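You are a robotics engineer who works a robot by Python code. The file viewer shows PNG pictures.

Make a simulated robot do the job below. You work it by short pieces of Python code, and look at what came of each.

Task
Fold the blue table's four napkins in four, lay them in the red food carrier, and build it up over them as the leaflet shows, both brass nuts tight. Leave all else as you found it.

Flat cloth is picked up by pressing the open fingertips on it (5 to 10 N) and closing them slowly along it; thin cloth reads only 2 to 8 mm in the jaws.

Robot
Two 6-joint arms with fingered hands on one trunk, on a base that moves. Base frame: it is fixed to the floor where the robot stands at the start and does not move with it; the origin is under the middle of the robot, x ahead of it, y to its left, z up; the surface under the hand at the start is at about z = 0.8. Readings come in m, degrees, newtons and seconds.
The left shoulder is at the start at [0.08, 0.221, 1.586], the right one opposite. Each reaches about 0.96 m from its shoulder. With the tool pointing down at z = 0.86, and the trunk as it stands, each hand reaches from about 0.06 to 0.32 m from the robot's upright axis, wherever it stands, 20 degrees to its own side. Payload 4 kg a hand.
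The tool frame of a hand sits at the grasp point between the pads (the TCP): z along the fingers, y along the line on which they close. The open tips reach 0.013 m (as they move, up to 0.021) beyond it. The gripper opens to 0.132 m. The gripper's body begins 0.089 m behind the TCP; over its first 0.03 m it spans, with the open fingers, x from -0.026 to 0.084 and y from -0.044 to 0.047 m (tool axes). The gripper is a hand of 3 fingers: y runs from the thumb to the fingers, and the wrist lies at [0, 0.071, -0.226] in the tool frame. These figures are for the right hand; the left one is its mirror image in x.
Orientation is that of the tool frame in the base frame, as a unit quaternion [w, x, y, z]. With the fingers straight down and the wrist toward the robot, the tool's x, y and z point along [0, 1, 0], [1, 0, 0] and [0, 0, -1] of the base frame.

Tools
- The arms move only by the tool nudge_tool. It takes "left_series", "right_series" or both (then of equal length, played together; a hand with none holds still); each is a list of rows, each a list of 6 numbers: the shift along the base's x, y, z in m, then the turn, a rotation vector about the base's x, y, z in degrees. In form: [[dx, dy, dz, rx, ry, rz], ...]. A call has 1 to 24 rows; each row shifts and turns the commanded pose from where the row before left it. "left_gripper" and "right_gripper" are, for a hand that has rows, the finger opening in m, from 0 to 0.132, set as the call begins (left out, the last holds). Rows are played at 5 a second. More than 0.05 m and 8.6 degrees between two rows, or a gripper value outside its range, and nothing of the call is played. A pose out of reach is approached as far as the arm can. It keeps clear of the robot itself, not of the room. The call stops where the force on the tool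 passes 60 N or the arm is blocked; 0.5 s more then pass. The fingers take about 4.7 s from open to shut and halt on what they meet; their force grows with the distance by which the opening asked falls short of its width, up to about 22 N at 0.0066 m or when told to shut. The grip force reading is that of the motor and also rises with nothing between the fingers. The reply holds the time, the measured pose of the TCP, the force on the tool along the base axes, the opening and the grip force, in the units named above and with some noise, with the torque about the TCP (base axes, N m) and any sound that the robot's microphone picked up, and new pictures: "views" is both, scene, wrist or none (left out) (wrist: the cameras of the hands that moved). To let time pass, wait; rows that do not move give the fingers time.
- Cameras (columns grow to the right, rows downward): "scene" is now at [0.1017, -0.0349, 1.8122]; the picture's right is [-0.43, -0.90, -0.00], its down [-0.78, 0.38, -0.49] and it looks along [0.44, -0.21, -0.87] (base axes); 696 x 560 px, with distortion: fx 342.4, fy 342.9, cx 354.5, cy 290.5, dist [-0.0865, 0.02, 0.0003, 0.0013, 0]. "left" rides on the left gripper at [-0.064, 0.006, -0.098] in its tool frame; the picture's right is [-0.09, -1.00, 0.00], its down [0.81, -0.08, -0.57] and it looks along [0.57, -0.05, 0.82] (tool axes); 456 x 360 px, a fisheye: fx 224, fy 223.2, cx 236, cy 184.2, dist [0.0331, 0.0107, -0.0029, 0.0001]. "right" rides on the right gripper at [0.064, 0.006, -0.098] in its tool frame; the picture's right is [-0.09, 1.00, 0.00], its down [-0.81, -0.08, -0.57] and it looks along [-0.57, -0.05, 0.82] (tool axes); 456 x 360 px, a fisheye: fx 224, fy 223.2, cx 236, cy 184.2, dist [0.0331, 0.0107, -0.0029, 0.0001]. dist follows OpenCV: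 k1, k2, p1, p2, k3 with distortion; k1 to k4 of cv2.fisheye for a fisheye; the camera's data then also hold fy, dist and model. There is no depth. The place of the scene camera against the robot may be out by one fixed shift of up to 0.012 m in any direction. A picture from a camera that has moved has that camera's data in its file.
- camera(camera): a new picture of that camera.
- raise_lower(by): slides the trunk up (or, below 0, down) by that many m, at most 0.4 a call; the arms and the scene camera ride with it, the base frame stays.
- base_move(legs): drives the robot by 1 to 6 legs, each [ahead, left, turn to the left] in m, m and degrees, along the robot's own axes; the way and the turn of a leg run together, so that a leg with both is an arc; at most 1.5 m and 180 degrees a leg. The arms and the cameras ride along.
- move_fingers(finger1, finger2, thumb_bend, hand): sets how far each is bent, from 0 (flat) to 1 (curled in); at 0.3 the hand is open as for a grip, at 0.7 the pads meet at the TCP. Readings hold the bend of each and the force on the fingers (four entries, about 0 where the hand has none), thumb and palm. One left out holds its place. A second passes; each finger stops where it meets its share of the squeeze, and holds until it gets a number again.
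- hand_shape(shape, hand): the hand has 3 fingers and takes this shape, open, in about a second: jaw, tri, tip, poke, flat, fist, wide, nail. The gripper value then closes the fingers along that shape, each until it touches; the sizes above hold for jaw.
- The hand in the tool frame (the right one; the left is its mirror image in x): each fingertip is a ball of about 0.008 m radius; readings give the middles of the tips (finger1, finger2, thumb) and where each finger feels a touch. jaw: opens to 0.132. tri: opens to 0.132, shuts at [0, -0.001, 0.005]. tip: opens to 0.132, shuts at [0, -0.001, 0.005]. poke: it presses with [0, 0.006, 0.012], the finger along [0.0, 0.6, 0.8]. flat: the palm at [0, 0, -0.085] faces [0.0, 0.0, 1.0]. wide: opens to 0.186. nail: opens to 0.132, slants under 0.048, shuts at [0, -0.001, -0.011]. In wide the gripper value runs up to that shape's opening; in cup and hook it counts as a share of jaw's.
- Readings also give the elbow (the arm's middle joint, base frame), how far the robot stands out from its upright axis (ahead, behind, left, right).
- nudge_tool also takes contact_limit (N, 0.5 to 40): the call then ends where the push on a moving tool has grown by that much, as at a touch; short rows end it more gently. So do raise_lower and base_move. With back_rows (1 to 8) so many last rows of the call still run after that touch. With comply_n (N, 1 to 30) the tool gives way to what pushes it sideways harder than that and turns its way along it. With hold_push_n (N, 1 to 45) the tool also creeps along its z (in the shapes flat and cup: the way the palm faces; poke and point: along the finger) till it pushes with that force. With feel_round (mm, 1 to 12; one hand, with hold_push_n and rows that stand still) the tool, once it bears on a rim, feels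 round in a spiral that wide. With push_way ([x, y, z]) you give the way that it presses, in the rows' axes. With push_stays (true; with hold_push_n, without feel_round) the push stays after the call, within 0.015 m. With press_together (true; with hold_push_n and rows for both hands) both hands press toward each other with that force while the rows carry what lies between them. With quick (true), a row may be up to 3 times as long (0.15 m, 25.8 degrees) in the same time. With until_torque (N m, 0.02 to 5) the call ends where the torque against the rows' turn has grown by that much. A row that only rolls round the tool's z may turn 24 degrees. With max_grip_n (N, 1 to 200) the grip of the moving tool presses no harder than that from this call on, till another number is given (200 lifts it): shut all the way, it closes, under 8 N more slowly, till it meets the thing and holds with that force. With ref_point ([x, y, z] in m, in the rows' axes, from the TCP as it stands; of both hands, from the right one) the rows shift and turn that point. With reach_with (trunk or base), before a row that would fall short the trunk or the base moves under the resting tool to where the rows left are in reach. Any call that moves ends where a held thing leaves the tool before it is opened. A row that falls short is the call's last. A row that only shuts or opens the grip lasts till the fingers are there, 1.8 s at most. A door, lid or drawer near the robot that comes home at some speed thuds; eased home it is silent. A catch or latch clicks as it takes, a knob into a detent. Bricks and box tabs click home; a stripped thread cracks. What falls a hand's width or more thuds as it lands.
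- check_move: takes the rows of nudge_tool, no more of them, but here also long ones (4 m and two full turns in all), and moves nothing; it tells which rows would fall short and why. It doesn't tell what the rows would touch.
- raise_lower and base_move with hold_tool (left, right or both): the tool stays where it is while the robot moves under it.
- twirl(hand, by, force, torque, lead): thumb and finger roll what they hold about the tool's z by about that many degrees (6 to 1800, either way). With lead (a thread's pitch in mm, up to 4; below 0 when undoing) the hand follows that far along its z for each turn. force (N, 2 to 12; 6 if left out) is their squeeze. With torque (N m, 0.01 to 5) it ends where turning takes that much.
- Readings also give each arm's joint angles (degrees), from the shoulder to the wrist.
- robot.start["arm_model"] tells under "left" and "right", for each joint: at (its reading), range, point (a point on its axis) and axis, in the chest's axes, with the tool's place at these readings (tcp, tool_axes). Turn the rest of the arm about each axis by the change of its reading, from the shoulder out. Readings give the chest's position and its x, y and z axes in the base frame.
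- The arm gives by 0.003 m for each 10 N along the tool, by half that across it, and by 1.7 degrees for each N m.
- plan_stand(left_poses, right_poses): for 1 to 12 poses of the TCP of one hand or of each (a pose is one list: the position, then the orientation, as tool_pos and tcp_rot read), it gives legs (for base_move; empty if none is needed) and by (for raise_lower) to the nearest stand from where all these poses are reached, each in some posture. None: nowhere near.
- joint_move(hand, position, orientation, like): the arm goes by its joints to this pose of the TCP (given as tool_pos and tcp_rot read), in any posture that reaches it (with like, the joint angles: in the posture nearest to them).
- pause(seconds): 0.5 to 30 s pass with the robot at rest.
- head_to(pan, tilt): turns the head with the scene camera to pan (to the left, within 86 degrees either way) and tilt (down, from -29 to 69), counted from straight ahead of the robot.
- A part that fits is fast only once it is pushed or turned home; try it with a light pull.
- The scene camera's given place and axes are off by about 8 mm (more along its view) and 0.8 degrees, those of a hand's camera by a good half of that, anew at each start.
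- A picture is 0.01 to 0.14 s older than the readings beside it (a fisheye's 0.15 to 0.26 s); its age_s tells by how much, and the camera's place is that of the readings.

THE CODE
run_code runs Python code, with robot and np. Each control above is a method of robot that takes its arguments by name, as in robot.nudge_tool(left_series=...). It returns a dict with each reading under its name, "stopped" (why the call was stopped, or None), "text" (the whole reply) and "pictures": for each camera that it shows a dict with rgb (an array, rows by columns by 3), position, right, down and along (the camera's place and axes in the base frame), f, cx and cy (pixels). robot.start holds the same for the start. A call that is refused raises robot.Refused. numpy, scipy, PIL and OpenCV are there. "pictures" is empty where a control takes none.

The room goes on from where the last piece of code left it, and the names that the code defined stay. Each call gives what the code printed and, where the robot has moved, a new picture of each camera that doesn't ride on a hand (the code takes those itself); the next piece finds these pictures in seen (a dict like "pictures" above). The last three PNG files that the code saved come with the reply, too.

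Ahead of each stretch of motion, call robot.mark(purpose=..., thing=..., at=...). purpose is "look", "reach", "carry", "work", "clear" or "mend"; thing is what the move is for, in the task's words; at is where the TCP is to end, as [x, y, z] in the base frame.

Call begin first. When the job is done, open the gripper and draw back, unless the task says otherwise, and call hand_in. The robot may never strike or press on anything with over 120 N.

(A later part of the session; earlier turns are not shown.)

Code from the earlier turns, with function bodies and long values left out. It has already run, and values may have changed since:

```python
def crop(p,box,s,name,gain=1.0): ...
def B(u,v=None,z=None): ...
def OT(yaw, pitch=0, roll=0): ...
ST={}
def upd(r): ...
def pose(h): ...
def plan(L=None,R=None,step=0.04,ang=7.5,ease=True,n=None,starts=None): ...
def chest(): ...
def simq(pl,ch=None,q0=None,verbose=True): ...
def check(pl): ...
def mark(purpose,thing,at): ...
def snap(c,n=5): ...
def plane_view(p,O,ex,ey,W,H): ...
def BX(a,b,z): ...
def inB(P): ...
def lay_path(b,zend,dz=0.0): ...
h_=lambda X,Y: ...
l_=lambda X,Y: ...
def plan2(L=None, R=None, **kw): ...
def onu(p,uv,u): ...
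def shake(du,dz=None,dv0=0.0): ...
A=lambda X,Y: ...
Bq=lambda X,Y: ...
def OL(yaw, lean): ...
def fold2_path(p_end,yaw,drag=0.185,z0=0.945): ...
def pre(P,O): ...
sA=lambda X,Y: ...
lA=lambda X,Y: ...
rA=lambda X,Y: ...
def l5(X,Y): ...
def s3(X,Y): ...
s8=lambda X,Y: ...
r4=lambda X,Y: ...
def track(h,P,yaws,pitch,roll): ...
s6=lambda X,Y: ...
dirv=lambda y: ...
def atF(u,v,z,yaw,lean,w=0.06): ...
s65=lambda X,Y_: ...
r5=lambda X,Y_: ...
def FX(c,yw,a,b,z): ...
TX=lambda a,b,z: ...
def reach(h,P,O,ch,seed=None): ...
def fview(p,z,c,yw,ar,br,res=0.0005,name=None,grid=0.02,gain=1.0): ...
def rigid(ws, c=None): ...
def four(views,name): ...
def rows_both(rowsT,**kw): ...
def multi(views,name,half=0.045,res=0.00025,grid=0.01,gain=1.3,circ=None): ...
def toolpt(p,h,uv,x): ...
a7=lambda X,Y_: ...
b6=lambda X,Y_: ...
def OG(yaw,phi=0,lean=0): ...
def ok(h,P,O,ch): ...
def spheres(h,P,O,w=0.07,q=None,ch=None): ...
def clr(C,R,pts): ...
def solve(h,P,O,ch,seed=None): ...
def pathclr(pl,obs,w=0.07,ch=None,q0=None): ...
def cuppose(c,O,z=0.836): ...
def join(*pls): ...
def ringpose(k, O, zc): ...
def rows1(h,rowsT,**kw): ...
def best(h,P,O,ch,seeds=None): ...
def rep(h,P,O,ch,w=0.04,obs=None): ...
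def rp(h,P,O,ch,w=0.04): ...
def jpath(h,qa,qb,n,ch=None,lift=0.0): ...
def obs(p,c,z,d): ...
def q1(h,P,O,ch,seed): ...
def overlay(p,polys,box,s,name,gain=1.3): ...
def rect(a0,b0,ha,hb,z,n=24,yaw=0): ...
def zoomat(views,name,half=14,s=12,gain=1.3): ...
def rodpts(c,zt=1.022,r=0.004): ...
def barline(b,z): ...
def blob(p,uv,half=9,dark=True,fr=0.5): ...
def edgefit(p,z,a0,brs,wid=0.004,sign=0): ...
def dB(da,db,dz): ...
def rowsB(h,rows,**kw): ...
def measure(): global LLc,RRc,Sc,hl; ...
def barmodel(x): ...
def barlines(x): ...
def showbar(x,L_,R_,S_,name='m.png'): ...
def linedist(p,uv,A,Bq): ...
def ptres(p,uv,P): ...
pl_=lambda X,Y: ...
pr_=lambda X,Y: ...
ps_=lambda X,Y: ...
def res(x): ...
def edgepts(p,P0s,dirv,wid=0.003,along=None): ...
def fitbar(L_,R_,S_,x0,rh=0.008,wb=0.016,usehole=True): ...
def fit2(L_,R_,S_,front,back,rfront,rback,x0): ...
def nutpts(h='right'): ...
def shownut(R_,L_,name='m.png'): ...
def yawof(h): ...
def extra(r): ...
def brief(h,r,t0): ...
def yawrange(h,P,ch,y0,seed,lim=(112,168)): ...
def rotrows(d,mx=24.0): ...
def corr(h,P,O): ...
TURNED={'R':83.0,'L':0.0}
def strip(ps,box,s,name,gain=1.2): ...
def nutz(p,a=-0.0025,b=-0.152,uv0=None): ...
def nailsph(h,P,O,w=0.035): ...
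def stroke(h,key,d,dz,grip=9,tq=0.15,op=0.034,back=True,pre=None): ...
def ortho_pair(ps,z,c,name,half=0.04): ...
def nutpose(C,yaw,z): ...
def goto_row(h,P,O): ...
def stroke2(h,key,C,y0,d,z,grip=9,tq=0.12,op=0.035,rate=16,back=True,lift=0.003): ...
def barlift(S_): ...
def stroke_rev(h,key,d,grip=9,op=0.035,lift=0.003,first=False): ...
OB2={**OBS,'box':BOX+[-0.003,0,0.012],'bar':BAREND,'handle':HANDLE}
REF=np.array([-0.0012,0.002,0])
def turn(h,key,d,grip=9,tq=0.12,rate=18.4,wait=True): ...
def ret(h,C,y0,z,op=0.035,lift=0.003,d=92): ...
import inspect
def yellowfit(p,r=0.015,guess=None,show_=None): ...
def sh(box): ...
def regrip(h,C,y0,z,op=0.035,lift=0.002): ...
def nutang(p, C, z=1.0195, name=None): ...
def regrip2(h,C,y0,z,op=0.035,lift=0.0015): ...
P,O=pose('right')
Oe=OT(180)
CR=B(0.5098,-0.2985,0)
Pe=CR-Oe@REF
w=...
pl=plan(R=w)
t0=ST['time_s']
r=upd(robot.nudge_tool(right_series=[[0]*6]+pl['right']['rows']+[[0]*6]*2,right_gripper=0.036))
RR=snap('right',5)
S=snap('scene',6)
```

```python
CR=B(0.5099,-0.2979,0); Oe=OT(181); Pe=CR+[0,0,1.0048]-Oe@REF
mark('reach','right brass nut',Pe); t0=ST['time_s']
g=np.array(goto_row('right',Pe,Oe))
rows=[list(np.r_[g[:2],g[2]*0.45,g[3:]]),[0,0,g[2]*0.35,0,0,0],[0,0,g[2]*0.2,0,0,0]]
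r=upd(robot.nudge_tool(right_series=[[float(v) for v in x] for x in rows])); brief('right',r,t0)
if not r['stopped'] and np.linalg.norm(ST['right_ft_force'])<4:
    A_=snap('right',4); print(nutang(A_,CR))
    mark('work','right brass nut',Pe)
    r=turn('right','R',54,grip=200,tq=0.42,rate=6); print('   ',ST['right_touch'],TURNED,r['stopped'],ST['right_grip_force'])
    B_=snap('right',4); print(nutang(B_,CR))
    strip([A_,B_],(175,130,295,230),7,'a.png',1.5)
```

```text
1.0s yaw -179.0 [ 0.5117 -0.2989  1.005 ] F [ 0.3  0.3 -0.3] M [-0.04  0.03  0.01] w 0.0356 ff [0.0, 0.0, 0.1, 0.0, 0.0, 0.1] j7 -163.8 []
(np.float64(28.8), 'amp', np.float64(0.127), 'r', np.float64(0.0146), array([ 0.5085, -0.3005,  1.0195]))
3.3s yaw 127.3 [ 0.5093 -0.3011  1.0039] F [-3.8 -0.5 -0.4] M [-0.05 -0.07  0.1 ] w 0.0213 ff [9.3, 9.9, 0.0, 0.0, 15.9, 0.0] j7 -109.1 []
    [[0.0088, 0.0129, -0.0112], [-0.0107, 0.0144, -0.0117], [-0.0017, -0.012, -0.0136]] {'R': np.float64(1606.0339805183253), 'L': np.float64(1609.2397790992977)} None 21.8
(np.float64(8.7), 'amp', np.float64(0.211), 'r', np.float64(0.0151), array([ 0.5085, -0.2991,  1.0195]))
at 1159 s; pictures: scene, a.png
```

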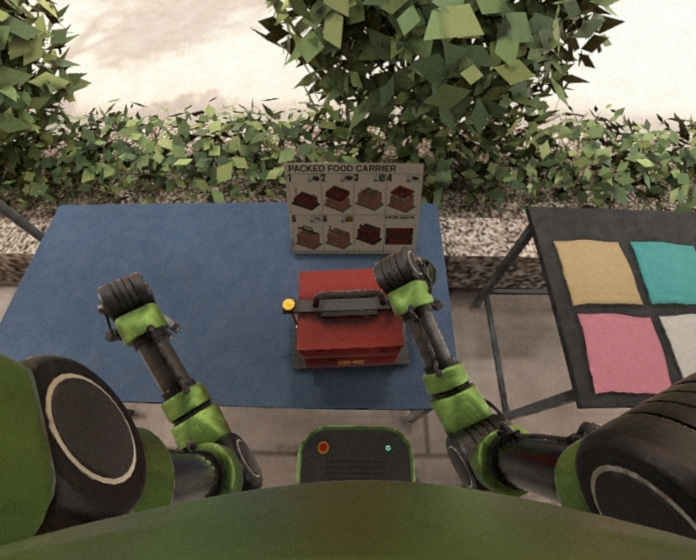

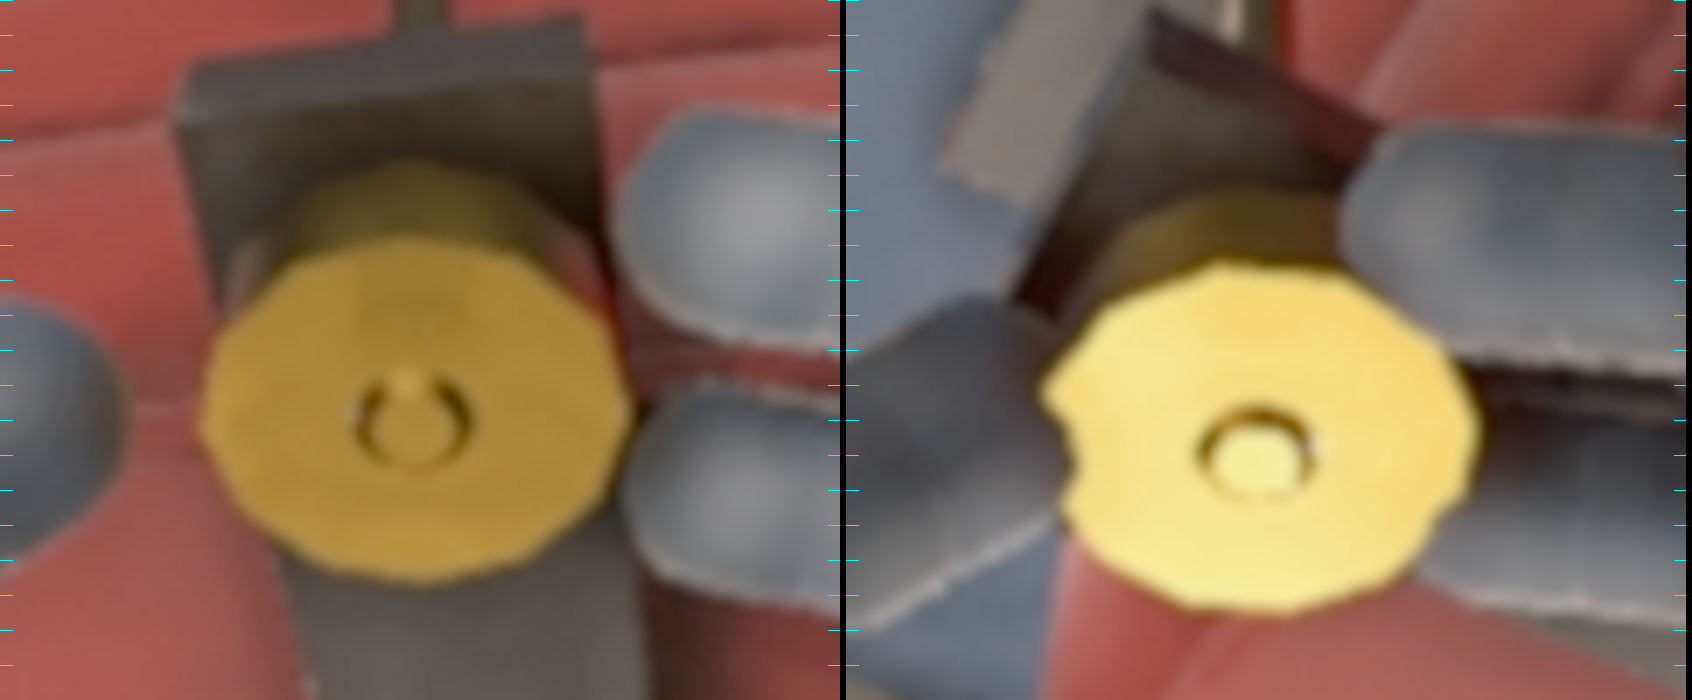

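```python
CR=B(0.5092,-0.2988,0)
r=regrip2('right',CR,181,1.0040)
if not r['stopped']:
    A_=snap('right',4); print(nutang(A_,CR))
    r=turn('right','R',44,grip=200,tq=0.45,rate=4); print('   ',ST['right_touch'],TURNED,r['stopped'],ST['right_grip_force'])
    B_=snap('right',4); print(nutang(B_,CR))
    strip([A_,B_],(175,130,295,230),7,'a.png',1.5)
```

```text
2.5s yaw -179.3 [ 0.5124 -0.299   1.0064] F [-0.4  0.  -1. ] M [ 0.01 -0.08  0.01] w 0.0359 ff [0.1, 0.0, 0.1, 0.0, 0.1, 0.0] j7 -163.5 []
0.7s yaw -179.4 [ 0.5107 -0.3001  1.0038] F [ 0.2  1.3 -0.6] M [-0.2   0.04 -0.03] w 0.0359 ff [0.1, 0.0, 0.0, 0.1, 0.0, 0.0] j7 -163.4 []
(np.float64(10.5), 'amp', np.float64(0.217), 'r', np.float64(0.0147), array([ 0.5083, -0.2999,  1.0195]))
5.4s yaw 137.3 [ 0.5074 -0.3019  1.0026] F [-4.  -2.1 -0.8] M [-0.03  0.    0.16] w 0.0208 ff [7.1, 12.3, 0.1, 0.0, 16.6, 0.0] j7 -117.5 []
    [[0.0082, 0.0101, -0.0118], [-0.0099, 0.014, -0.0109], [-0.0006, -0.0115, -0.0133]] {'R': np.float64(1649.3159568060494), 'L': np.float64(1609.2397790992977)} None 22.3
(np.float64(15.0), 'amp', np.float64(0.204), 'r', np.float64(0.015), array([ 0.5085, -0.2992,  1.0195]))
at 1167 s; pictures: scene, a.png
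```

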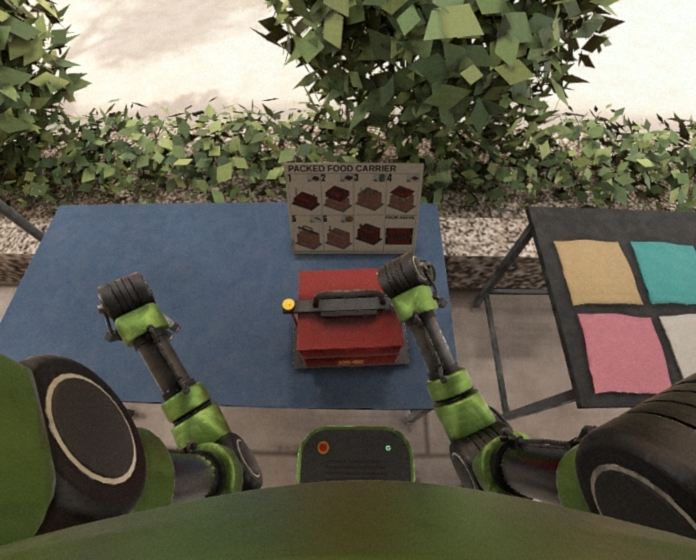

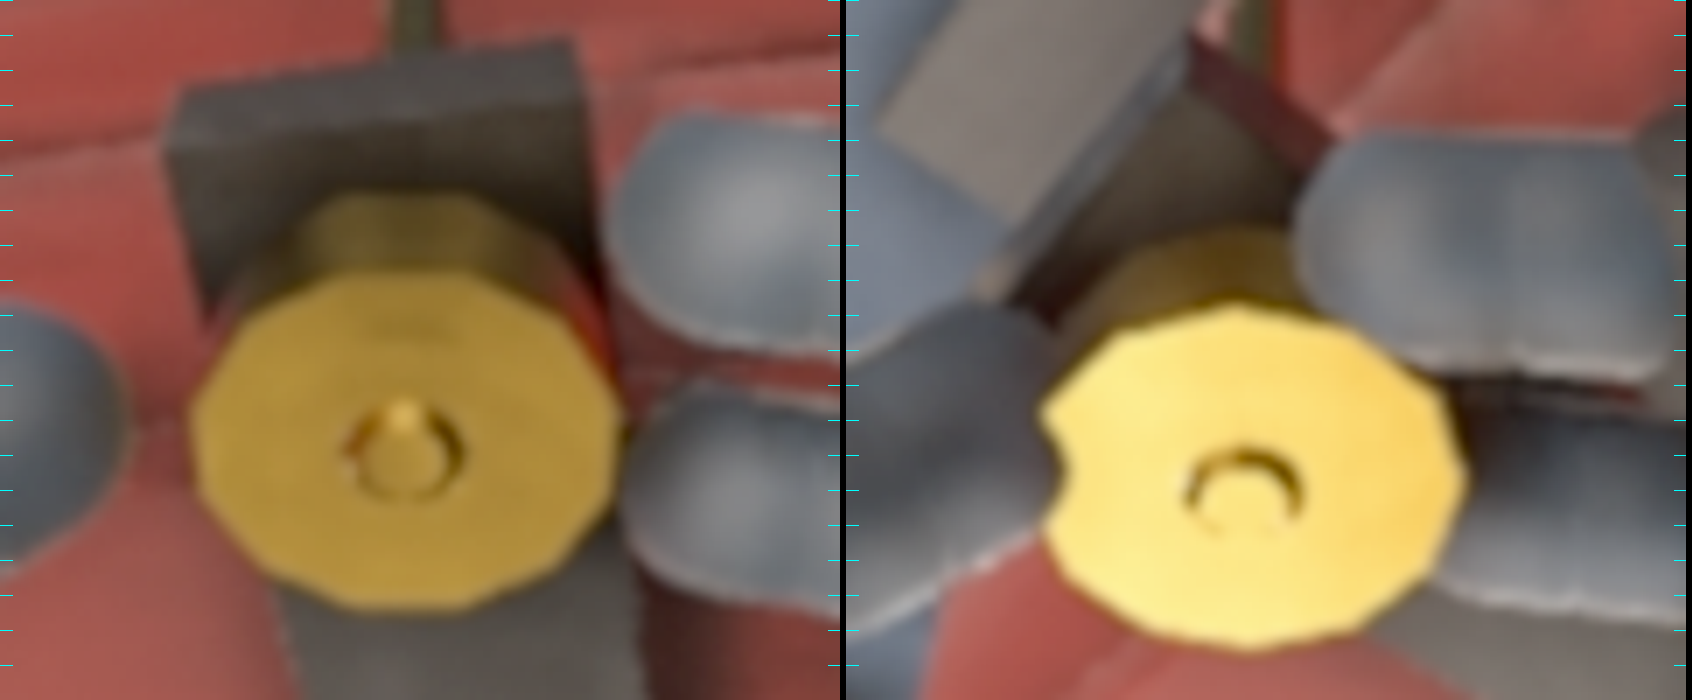

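```python
CR=B(0.5094,-0.2985,0)
r=regrip2('right',CR,181,1.0033)
if not r['stopped']:
    A_=snap('right',4); print(nutang(A_,CR))
    r=turn('right','R',20,grip=200,tq=0.45,rate=4); print('   ',ST['right_touch'],TURNED,r['stopped'],ST['right_grip_force'])
    B_=snap('right',4); print(nutang(B_,CR))
    strip([A_,B_],(175,130,295,230),7,'a.png',1.5)
```

```text
3.7s yaw -179.6 [ 0.5107 -0.2999  1.0051] F [-0.2  0.6 -1. ] M [-0.1  -0.05 -0.01] w 0.0348 ff [0.0, 0.1, 0.0, 0.0, 0.0, 0.0] j7 -163.1 []
0.7s yaw -179.6 [ 0.5108 -0.3003  1.0028] F [-0.5  0.8 -0.8] M [-0.12 -0.1  -0.01] w 0.0348 ff [0.1, 0.0, 0.0, 0.0, 0.0, 0.0] j7 -163.1 []
(np.float64(12.0), 'amp', np.float64(0.169), 'r', np.float64(0.0147), array([ 0.5093, -0.2995,  1.0195]))
6.2s yaw 172.9 [ 0.5095 -0.301   1.0021] F [ 0.1  0.3 -0.8] M [-0.13  0.16  0.14] w 0.0232 ff [6.4, 12.2, 0.0, 0.0, 17.4, 0.0] j7 -154.1 ['stopped in row 5 (right hand): the torque grew by the amount asked; the commanded pose is now the measured one']
    [[0.0079, 0.0093, -0.0127], [-0.0168, 0.0199, -0.003], [-0.0005, -0.0124, -0.0117]] {'R': np.float64(1656.7656057998722), 'L': np.float64(1609.2397790992977)} stopped in row 5 (right hand): the torque grew by the amount asked; the commanded pose is now the measured one 22.0
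(np.float64(13.6), 'amp', np.float64(0.204), 'r', np.float64(0.0148), array([ 0.5086, -0.2991,  1.0195]))
at 1178 s; pictures: scene, a.png
```

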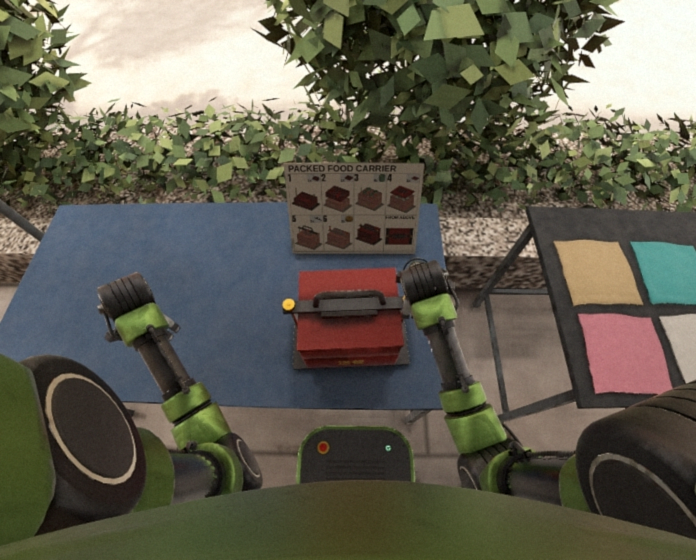

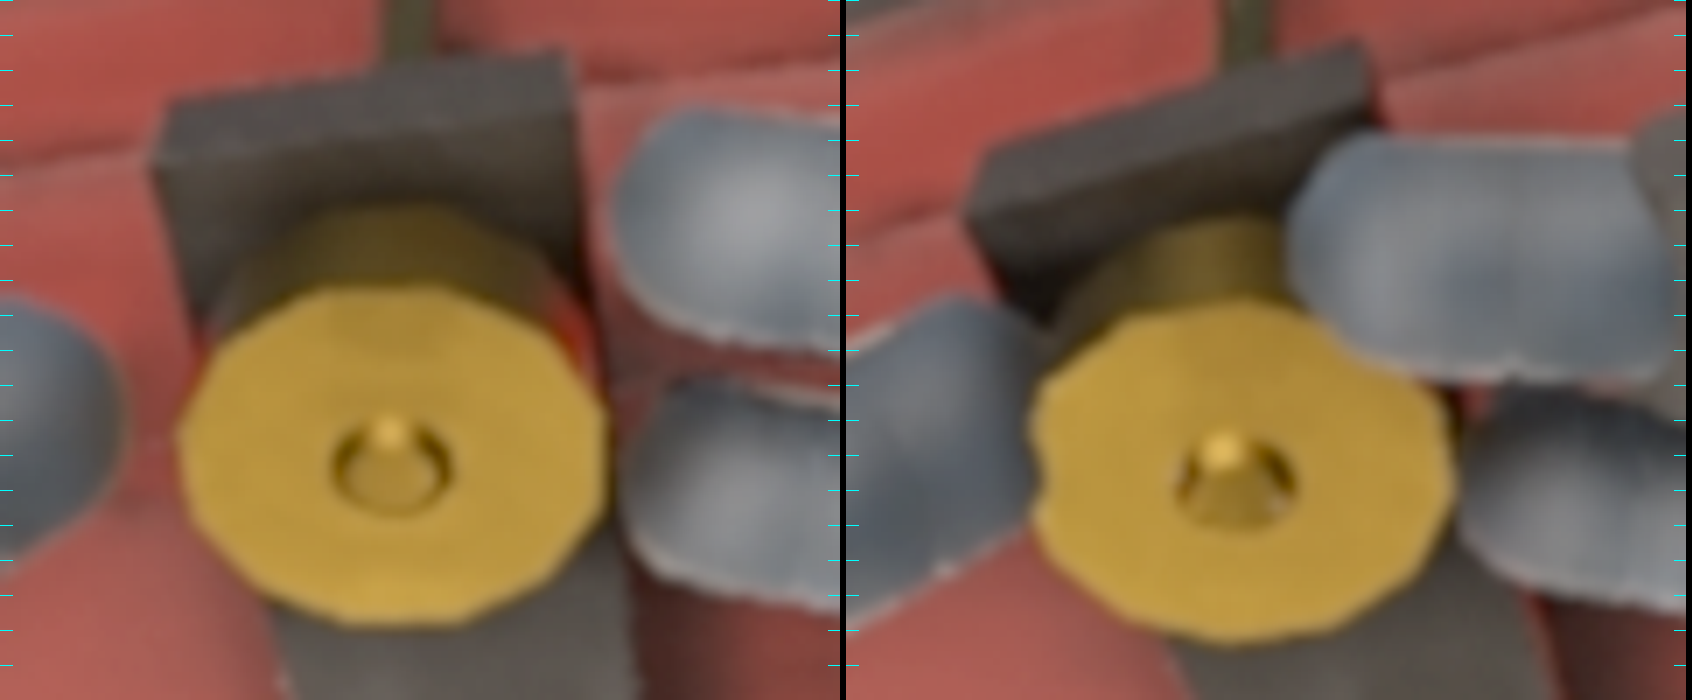

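```python
CR=B(0.5094,-0.2978,0); h='right'; t0=ST['time_s']
mark('work','right brass nut',CR+[0,0,1.0048])
Oe=OT(180.5); Pe=CR+[0,0,1.0048]-Oe@REF; g=goto_row(h,Pe,Oe)
r=upd(robot.nudge_tool(right_series=[[0]*6,[0,0,g[2],0,0,0],[g[0],g[1],0]+g[3:],[0]*6],right_gripper=0.035)); brief(h,r,t0)
if not r['stopped']:
    A_=snap('right',4); print(nutang(A_,CR))
    r=turn('right','R',16,grip=200,tq=0.45,rate=4); print('   ',ST['right_touch'],TURNED,r['stopped'],ST['right_grip_force'])
    B_=snap('right',4); print(nutang(B_,CR))
    strip([A_,B_],(175,130,295,230),7,'a.png',1.5)
```

```text
2.2s yaw -179.8 [ 0.5119 -0.2994  1.0058] F [-0.9  0.5 -1. ] M [-0.09 -0.18 -0.01] w 0.0346 ff [0.0, 0.0, 0.0, 0.1, 0.0, 0.0] j7 -162.7 []
(np.float64(11.5), 'amp', np.float64(0.127), 'r', np.float64(0.0149), array([ 0.5088, -0.2991,  1.0195]))
2.2s yaw 164.8 [ 0.5112 -0.3005  1.0047] F [ 0.3 -2.1 -0.1] M [-0.07 -0.05  0.32] w 0.0197 ff [16.1, 9.8, 0.0, 0.0, 20.8, 0.0] j7 -144.3 []
    [[0.0078, 0.0137, -0.0123], [-0.0075, 0.0158, -0.0105], [-0.0005, -0.0109, -0.013]] {'R': np.float64(1672.1586182067306), 'L': np.float64(1609.2397790992977)} None 21.9
(np.float64(8.7), 'amp', np.float64(0.181), 'r', np.float64(0.0147), array([ 0.5087, -0.2994,  1.0195]))
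at 1182 s; pictures: scene, a.png
```

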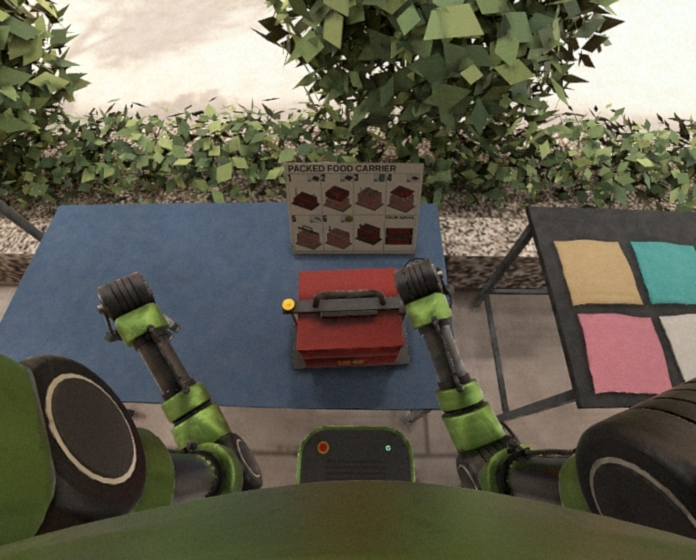

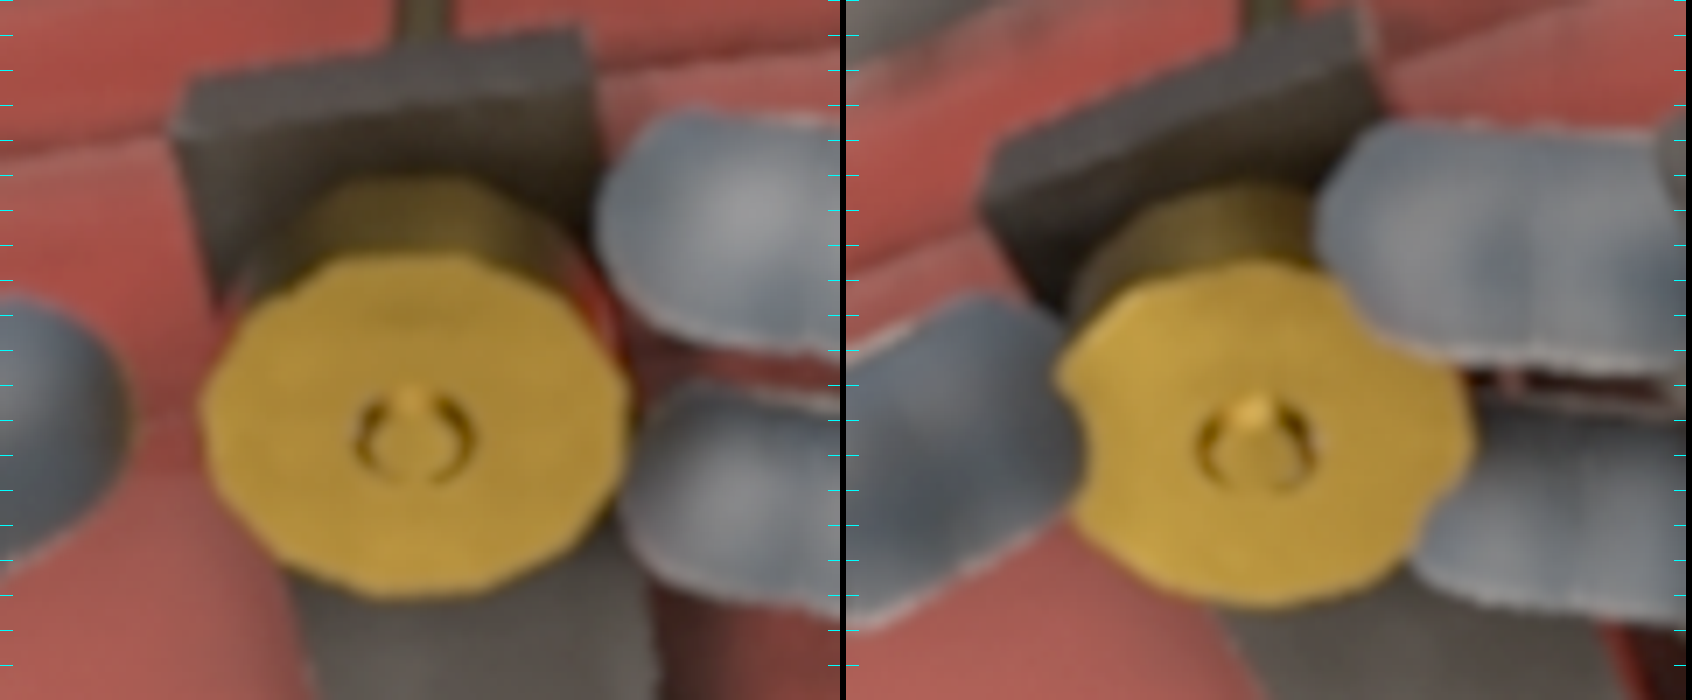

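```python
t0=ST['time_s']
r=upd(robot.nudge_tool(right_series=[[0,0,0,0,0,-3.0]]*4+[[0]*6]*2,until_torque=0.15,ref_point=[round(float(x),5) for x in pose('right')[1]@REF])); brief('right',r,t0)
print(ST['right_touch'],r['stopped'])
C_=snap('right',5); print(nutang(C_,CR))
strip([B_,C_],(175,130,295,230),7,'a.png',1.5)
```

```text
1.6s yaw 152.9 [ 0.5105 -0.3013  1.0047] F [ 0.5 -4.2 -0.4] M [0.   0.03 0.44] w 0.0197 ff [18.6, 9.9, 0.1, 0.1, 23.0, 0.1] j7 -131.7 []
[[0.0079, 0.0134, -0.0121], [-0.0073, 0.0153, -0.0108], [0.0012, -0.0122, -0.0126]] None
(np.float64(5.0), 'amp', np.float64(0.15), 'r', np.float64(0.0148), array([ 0.5086, -0.2994,  1.0195]))
at 1184 s; pictures: scene, a.png
```

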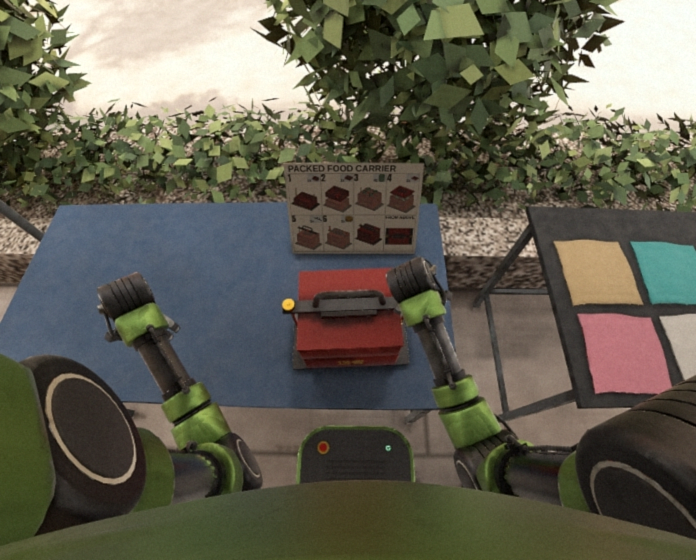

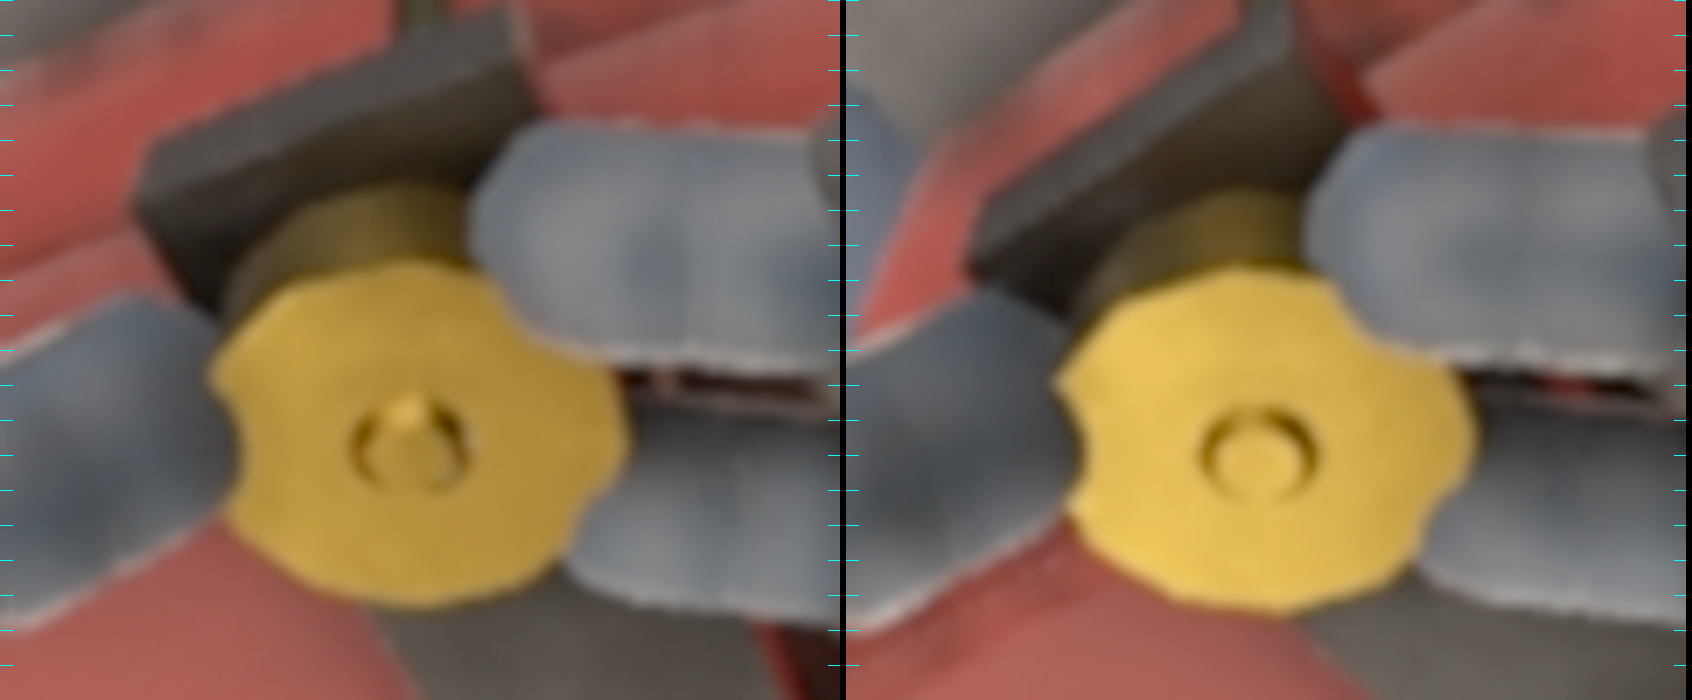

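```python
t0=ST['time_s']; mark('clear','right brass nut',pose('right')[0]+[0,0,0.004])
r=upd(robot.nudge_tool(right_series=[[0]*6,[0,0,0.004,0,0,0],[0]*6,[0]*6],right_gripper=0.038)); brief('right',r,t0)
D_=snap('right',8); print(nutang(D_,CR))
for i in range(2): print(nutang(snap('right',6),CR))
strip([C_,D_],(175,130,295,230),7,'a.png',1.5)
```

```text
2.7s yaw 152.4 [ 0.511  -0.2997  1.0092] F [ 0.2  1.3 -0.6] M [-0.23  0.01 -0.04] w 0.0386 ff [0.0, 0.1, 0.0, 0.0, 0.0, 0.1] j7 -131.6 []
(np.float64(4.1), 'amp', np.float64(0.228), 'r', np.float64(0.0151), array([ 0.5089, -0.2988,  1.0195]))
(np.float64(3.9), 'amp', np.float64(0.244), 'r', np.float64(0.0151), array([ 0.5089, -0.2988,  1.0195]))
(np.float64(4.2), 'amp', np.float64(0.222), 'r', np.float64(0.0151), array([ 0.5089, -0.2988,  1.0195]))
at 1187 s; pictures: scene, a.png
```

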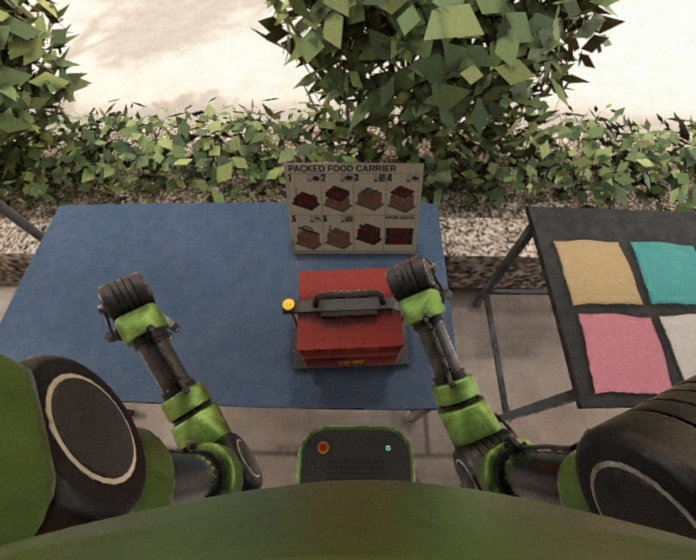

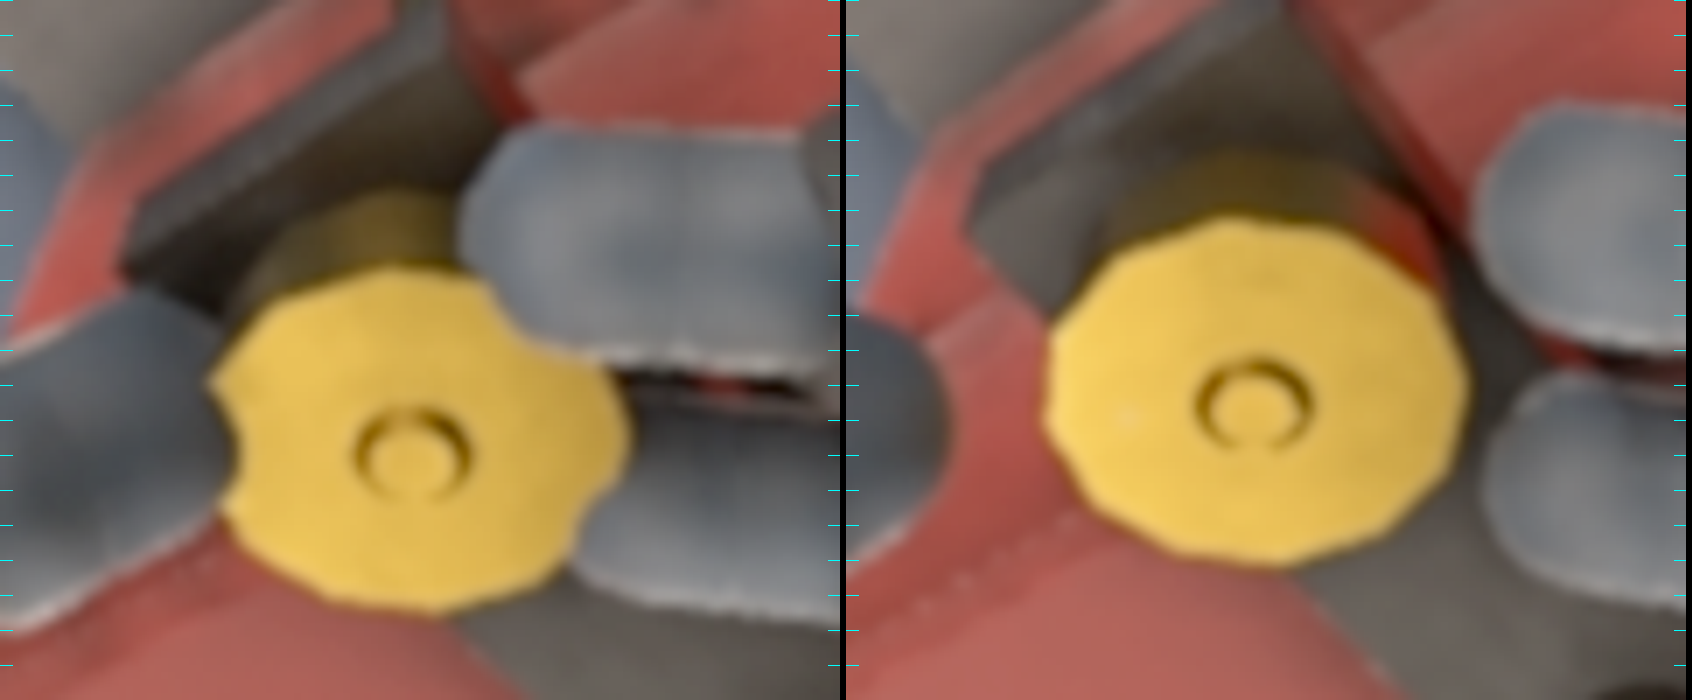

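```python
P,O=pose('right'); CL=B(0.4927,0.0005,0); Oe=OT(200); Pe=CL-Oe@REF
w=[(P+[0,0,0.03],O),(P+B(0,0.006,0.07),OT(160)),(B(0.508,-0.255,1.097),OT(168)),(B(0.503,-0.15,1.10),OT(182)),(B(0.497,-0.045,1.097),OT(195)),(Pe+B(0,-0.006,1.075),Oe),(Pe+[0,0,1.03],Oe)]
pl=plan(R=w); simq(pl); pathclr(pl,OB2,0.036); r=check(pl)
assert 'every row is in reach' in r['text']
mark('reach','left brass nut',Pe+[0,0,1.0055]); t0=ST['time_s']
r=upd(robot.nudge_tool(right_series=pl['right']['rows']+[[0]*6],right_gripper=0.035)); brief('right',r,t0)
RR=snap('right',5); print(nutang(RR,CL))
crop(RR,(150,80,320,230),6,'a.png',1.3)
```

```text
right n 12 maxerr 0.0000 at 2 min [ -50   -5   88  -30  -86 -151] max [ -20   16  119  -19  -69 -132] end [ -50   16   88  -20  -69 -149]
{'right': {'leaf': 0.313, 'rod': 0.017, 'box': 0.005, 'bar': -0.005, 'handle': 0.031}}
every row is in reach
right fingertips at the last pose, as now bent (base frame): [[0.459, -0.121, 1.04], [0.455, -0.097, 1.041], [0.512, -0.102, 1.042]]
3.3s yaw -160.3 [ 4.9510e-01 -2.0000e-04  1.0298e+00] F [-0.2  0.3 -0.3] M [-0.03 -0.03  0.01] w 0.0348 ff [0.0, 0.0, 0.0, 0.0, 0.0, 0.0] j7 -148.1 []
(np.float64(6.9), 'amp', np.float64(0.214), 'r', np.float64(0.0148), array([4.9170e-01, 3.0000e-04, 1.0195e+00]))
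at 1190 s; pictures: scene, a.png
```

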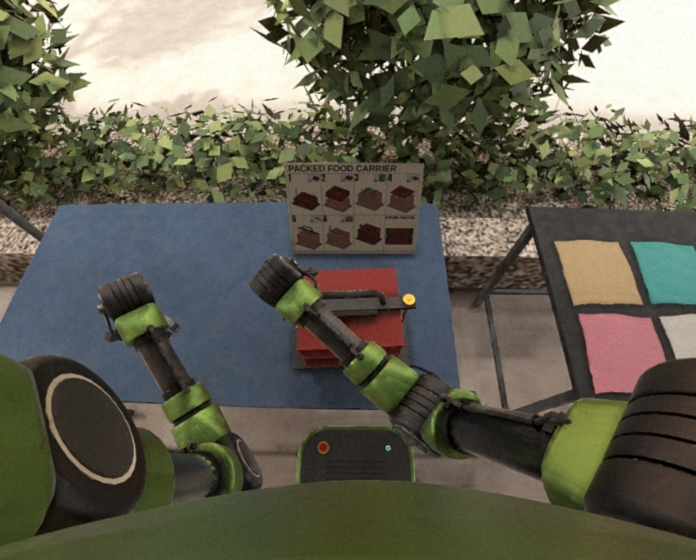

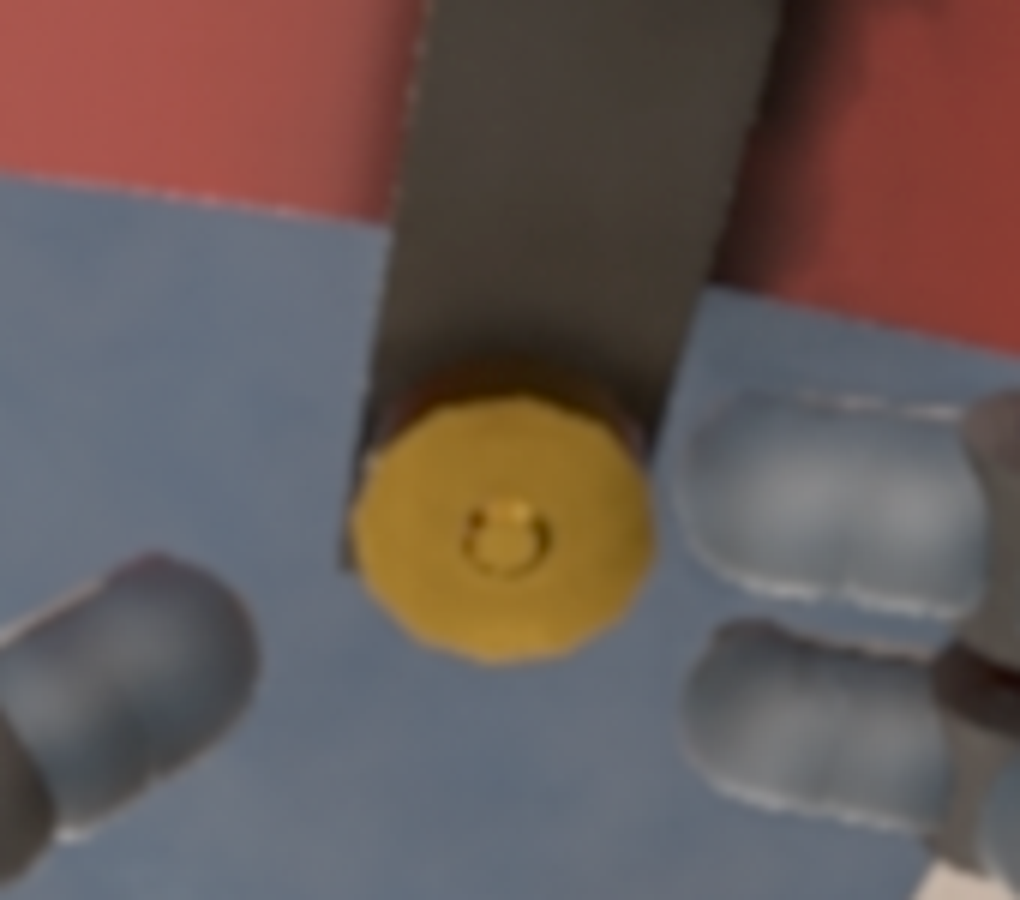

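```python
CL=B(0.4927,0.0008,0); Oe=OT(200); Pe=CL+[0,0,1.0050]-Oe@REF; t0=ST['time_s']
g=np.array(goto_row('right',Pe,Oe))
rows=[list(np.r_[g[:2],g[2]*0.45,g[3:]]),[0,0,g[2]*0.35,0,0,0],[0,0,g[2]*0.2,0,0,0]]
r=upd(robot.nudge_tool(right_series=[[float(v) for v in x] for x in rows])); brief('right',r,t0)
if not r['stopped'] and np.linalg.norm(ST['right_ft_force'])<4:
    A_=snap('right',4); print(nutang(A_,CL))
    mark('work','left brass nut',Pe)
    r=turn('right','L',24,grip=200,tq=0.47,rate=4); print('   ',ST['right_touch'],TURNED,r['stopped'],ST['right_grip_force'])
    B_=snap('right',4); print(nutang(B_,CL))
    strip([A_,B_],(175,130,295,230),7,'a.png',1.5)
```

```text
1.0s yaw -159.8 [4.9480e-01 1.0000e-04 1.0061e+00] F [0.5 0.7 0.4] M [-0.11  0.08  0.02] w 0.0348 ff [0.0, 0.0, 0.1, 0.0, 0.1, 0.1] j7 -147.1 []
(np.float64(9.0), 'amp', np.float64(0.138), 'r', np.float64(0.0144), array([ 0.4921, -0.0015,  1.0195]))
2.7s yaw 176.6 [ 0.4941 -0.0045  1.0043] F [-3.4 -7.2 -0.6] M [-0.04 -0.05  0.34] w 0.0189 ff [14.6, 15.5, 0.0, 0.1, 15.8, 0.1] j7 -122.4 []
    [[0.0072, 0.0112, -0.0096], [-0.0112, 0.0161, -0.0105], [-0.0013, -0.01, -0.0132]] {'R': np.float64(1672.1586182067306), 'L': np.float64(1632.7925275818561)} None 21.6
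(np.float64(5.7), 'amp', np.float64(0.158), 'r', np.float64(0.0147), array([ 4.9110e-01, -2.0000e-04,  1.0195e+00]))
at 1194 s; pictures: scene, a.png
```

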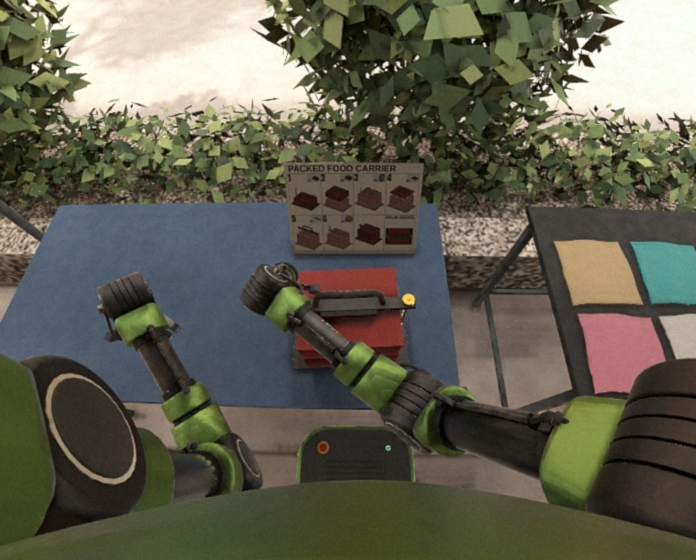

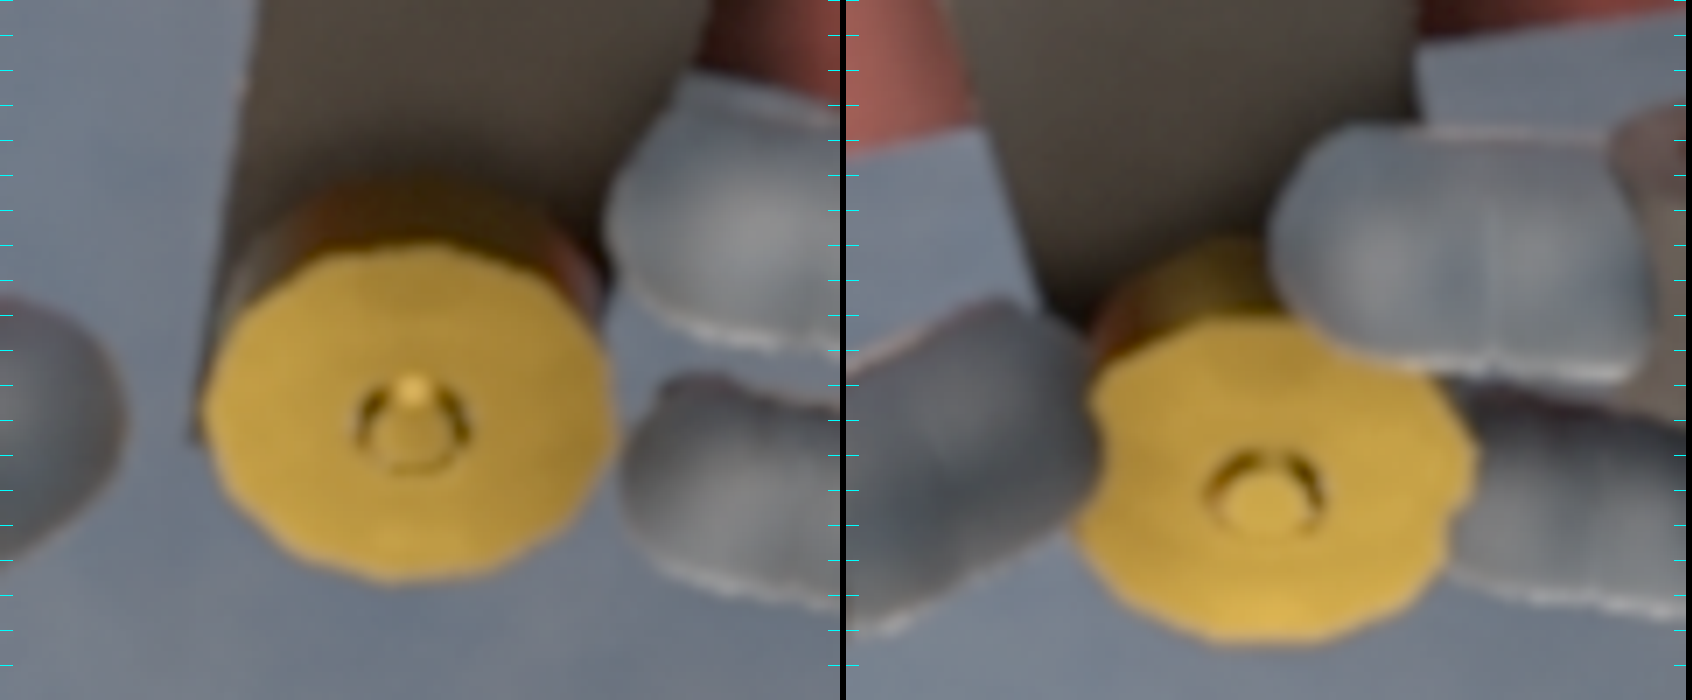

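```python
t0=ST['time_s']; dv=B(0.0002,0.0006,0)
r=upd(robot.nudge_tool(right_series=[[float(dv[0]),float(dv[1]),0,0,0,-3.0]]*4+[[0]*6]*2,until_torque=0.15,ref_point=[round(float(x),5) for x in pose('right')[1]@REF])); brief('right',r,t0)
print(ST['right_touch'],r['stopped'])
C_=snap('right',5); print(nutang(C_,CL))
strip([B_,C_],(175,130,295,230),7,'a.png',1.5)
```

```text
1.4s yaw 169.5 [ 0.4934 -0.0054  1.004 ] F [-2.4 -5.3  1.1] M [-0.14  0.06  0.32] w 0.0192 ff [12.4, 15.8, 0.0, 0.0, 18.0, 0.0] j7 -115.8 ['stopped in row 4 (right hand): the torque grew by the amount asked; the commanded pose is now the measured one']
[[0.0071, 0.0097, -0.0107], [-0.011, 0.0167, -0.0112], [0.0003, -0.0103, -0.0139]] stopped in row 4 (right hand): the torque grew by the amount asked; the commanded pose is now the measured one
(np.float64(6.4), 'amp', np.float64(0.22), 'r', np.float64(0.0147), array([ 0.4911, -0.    ,  1.0195]))
at 1195 s; pictures: scene, a.png
```

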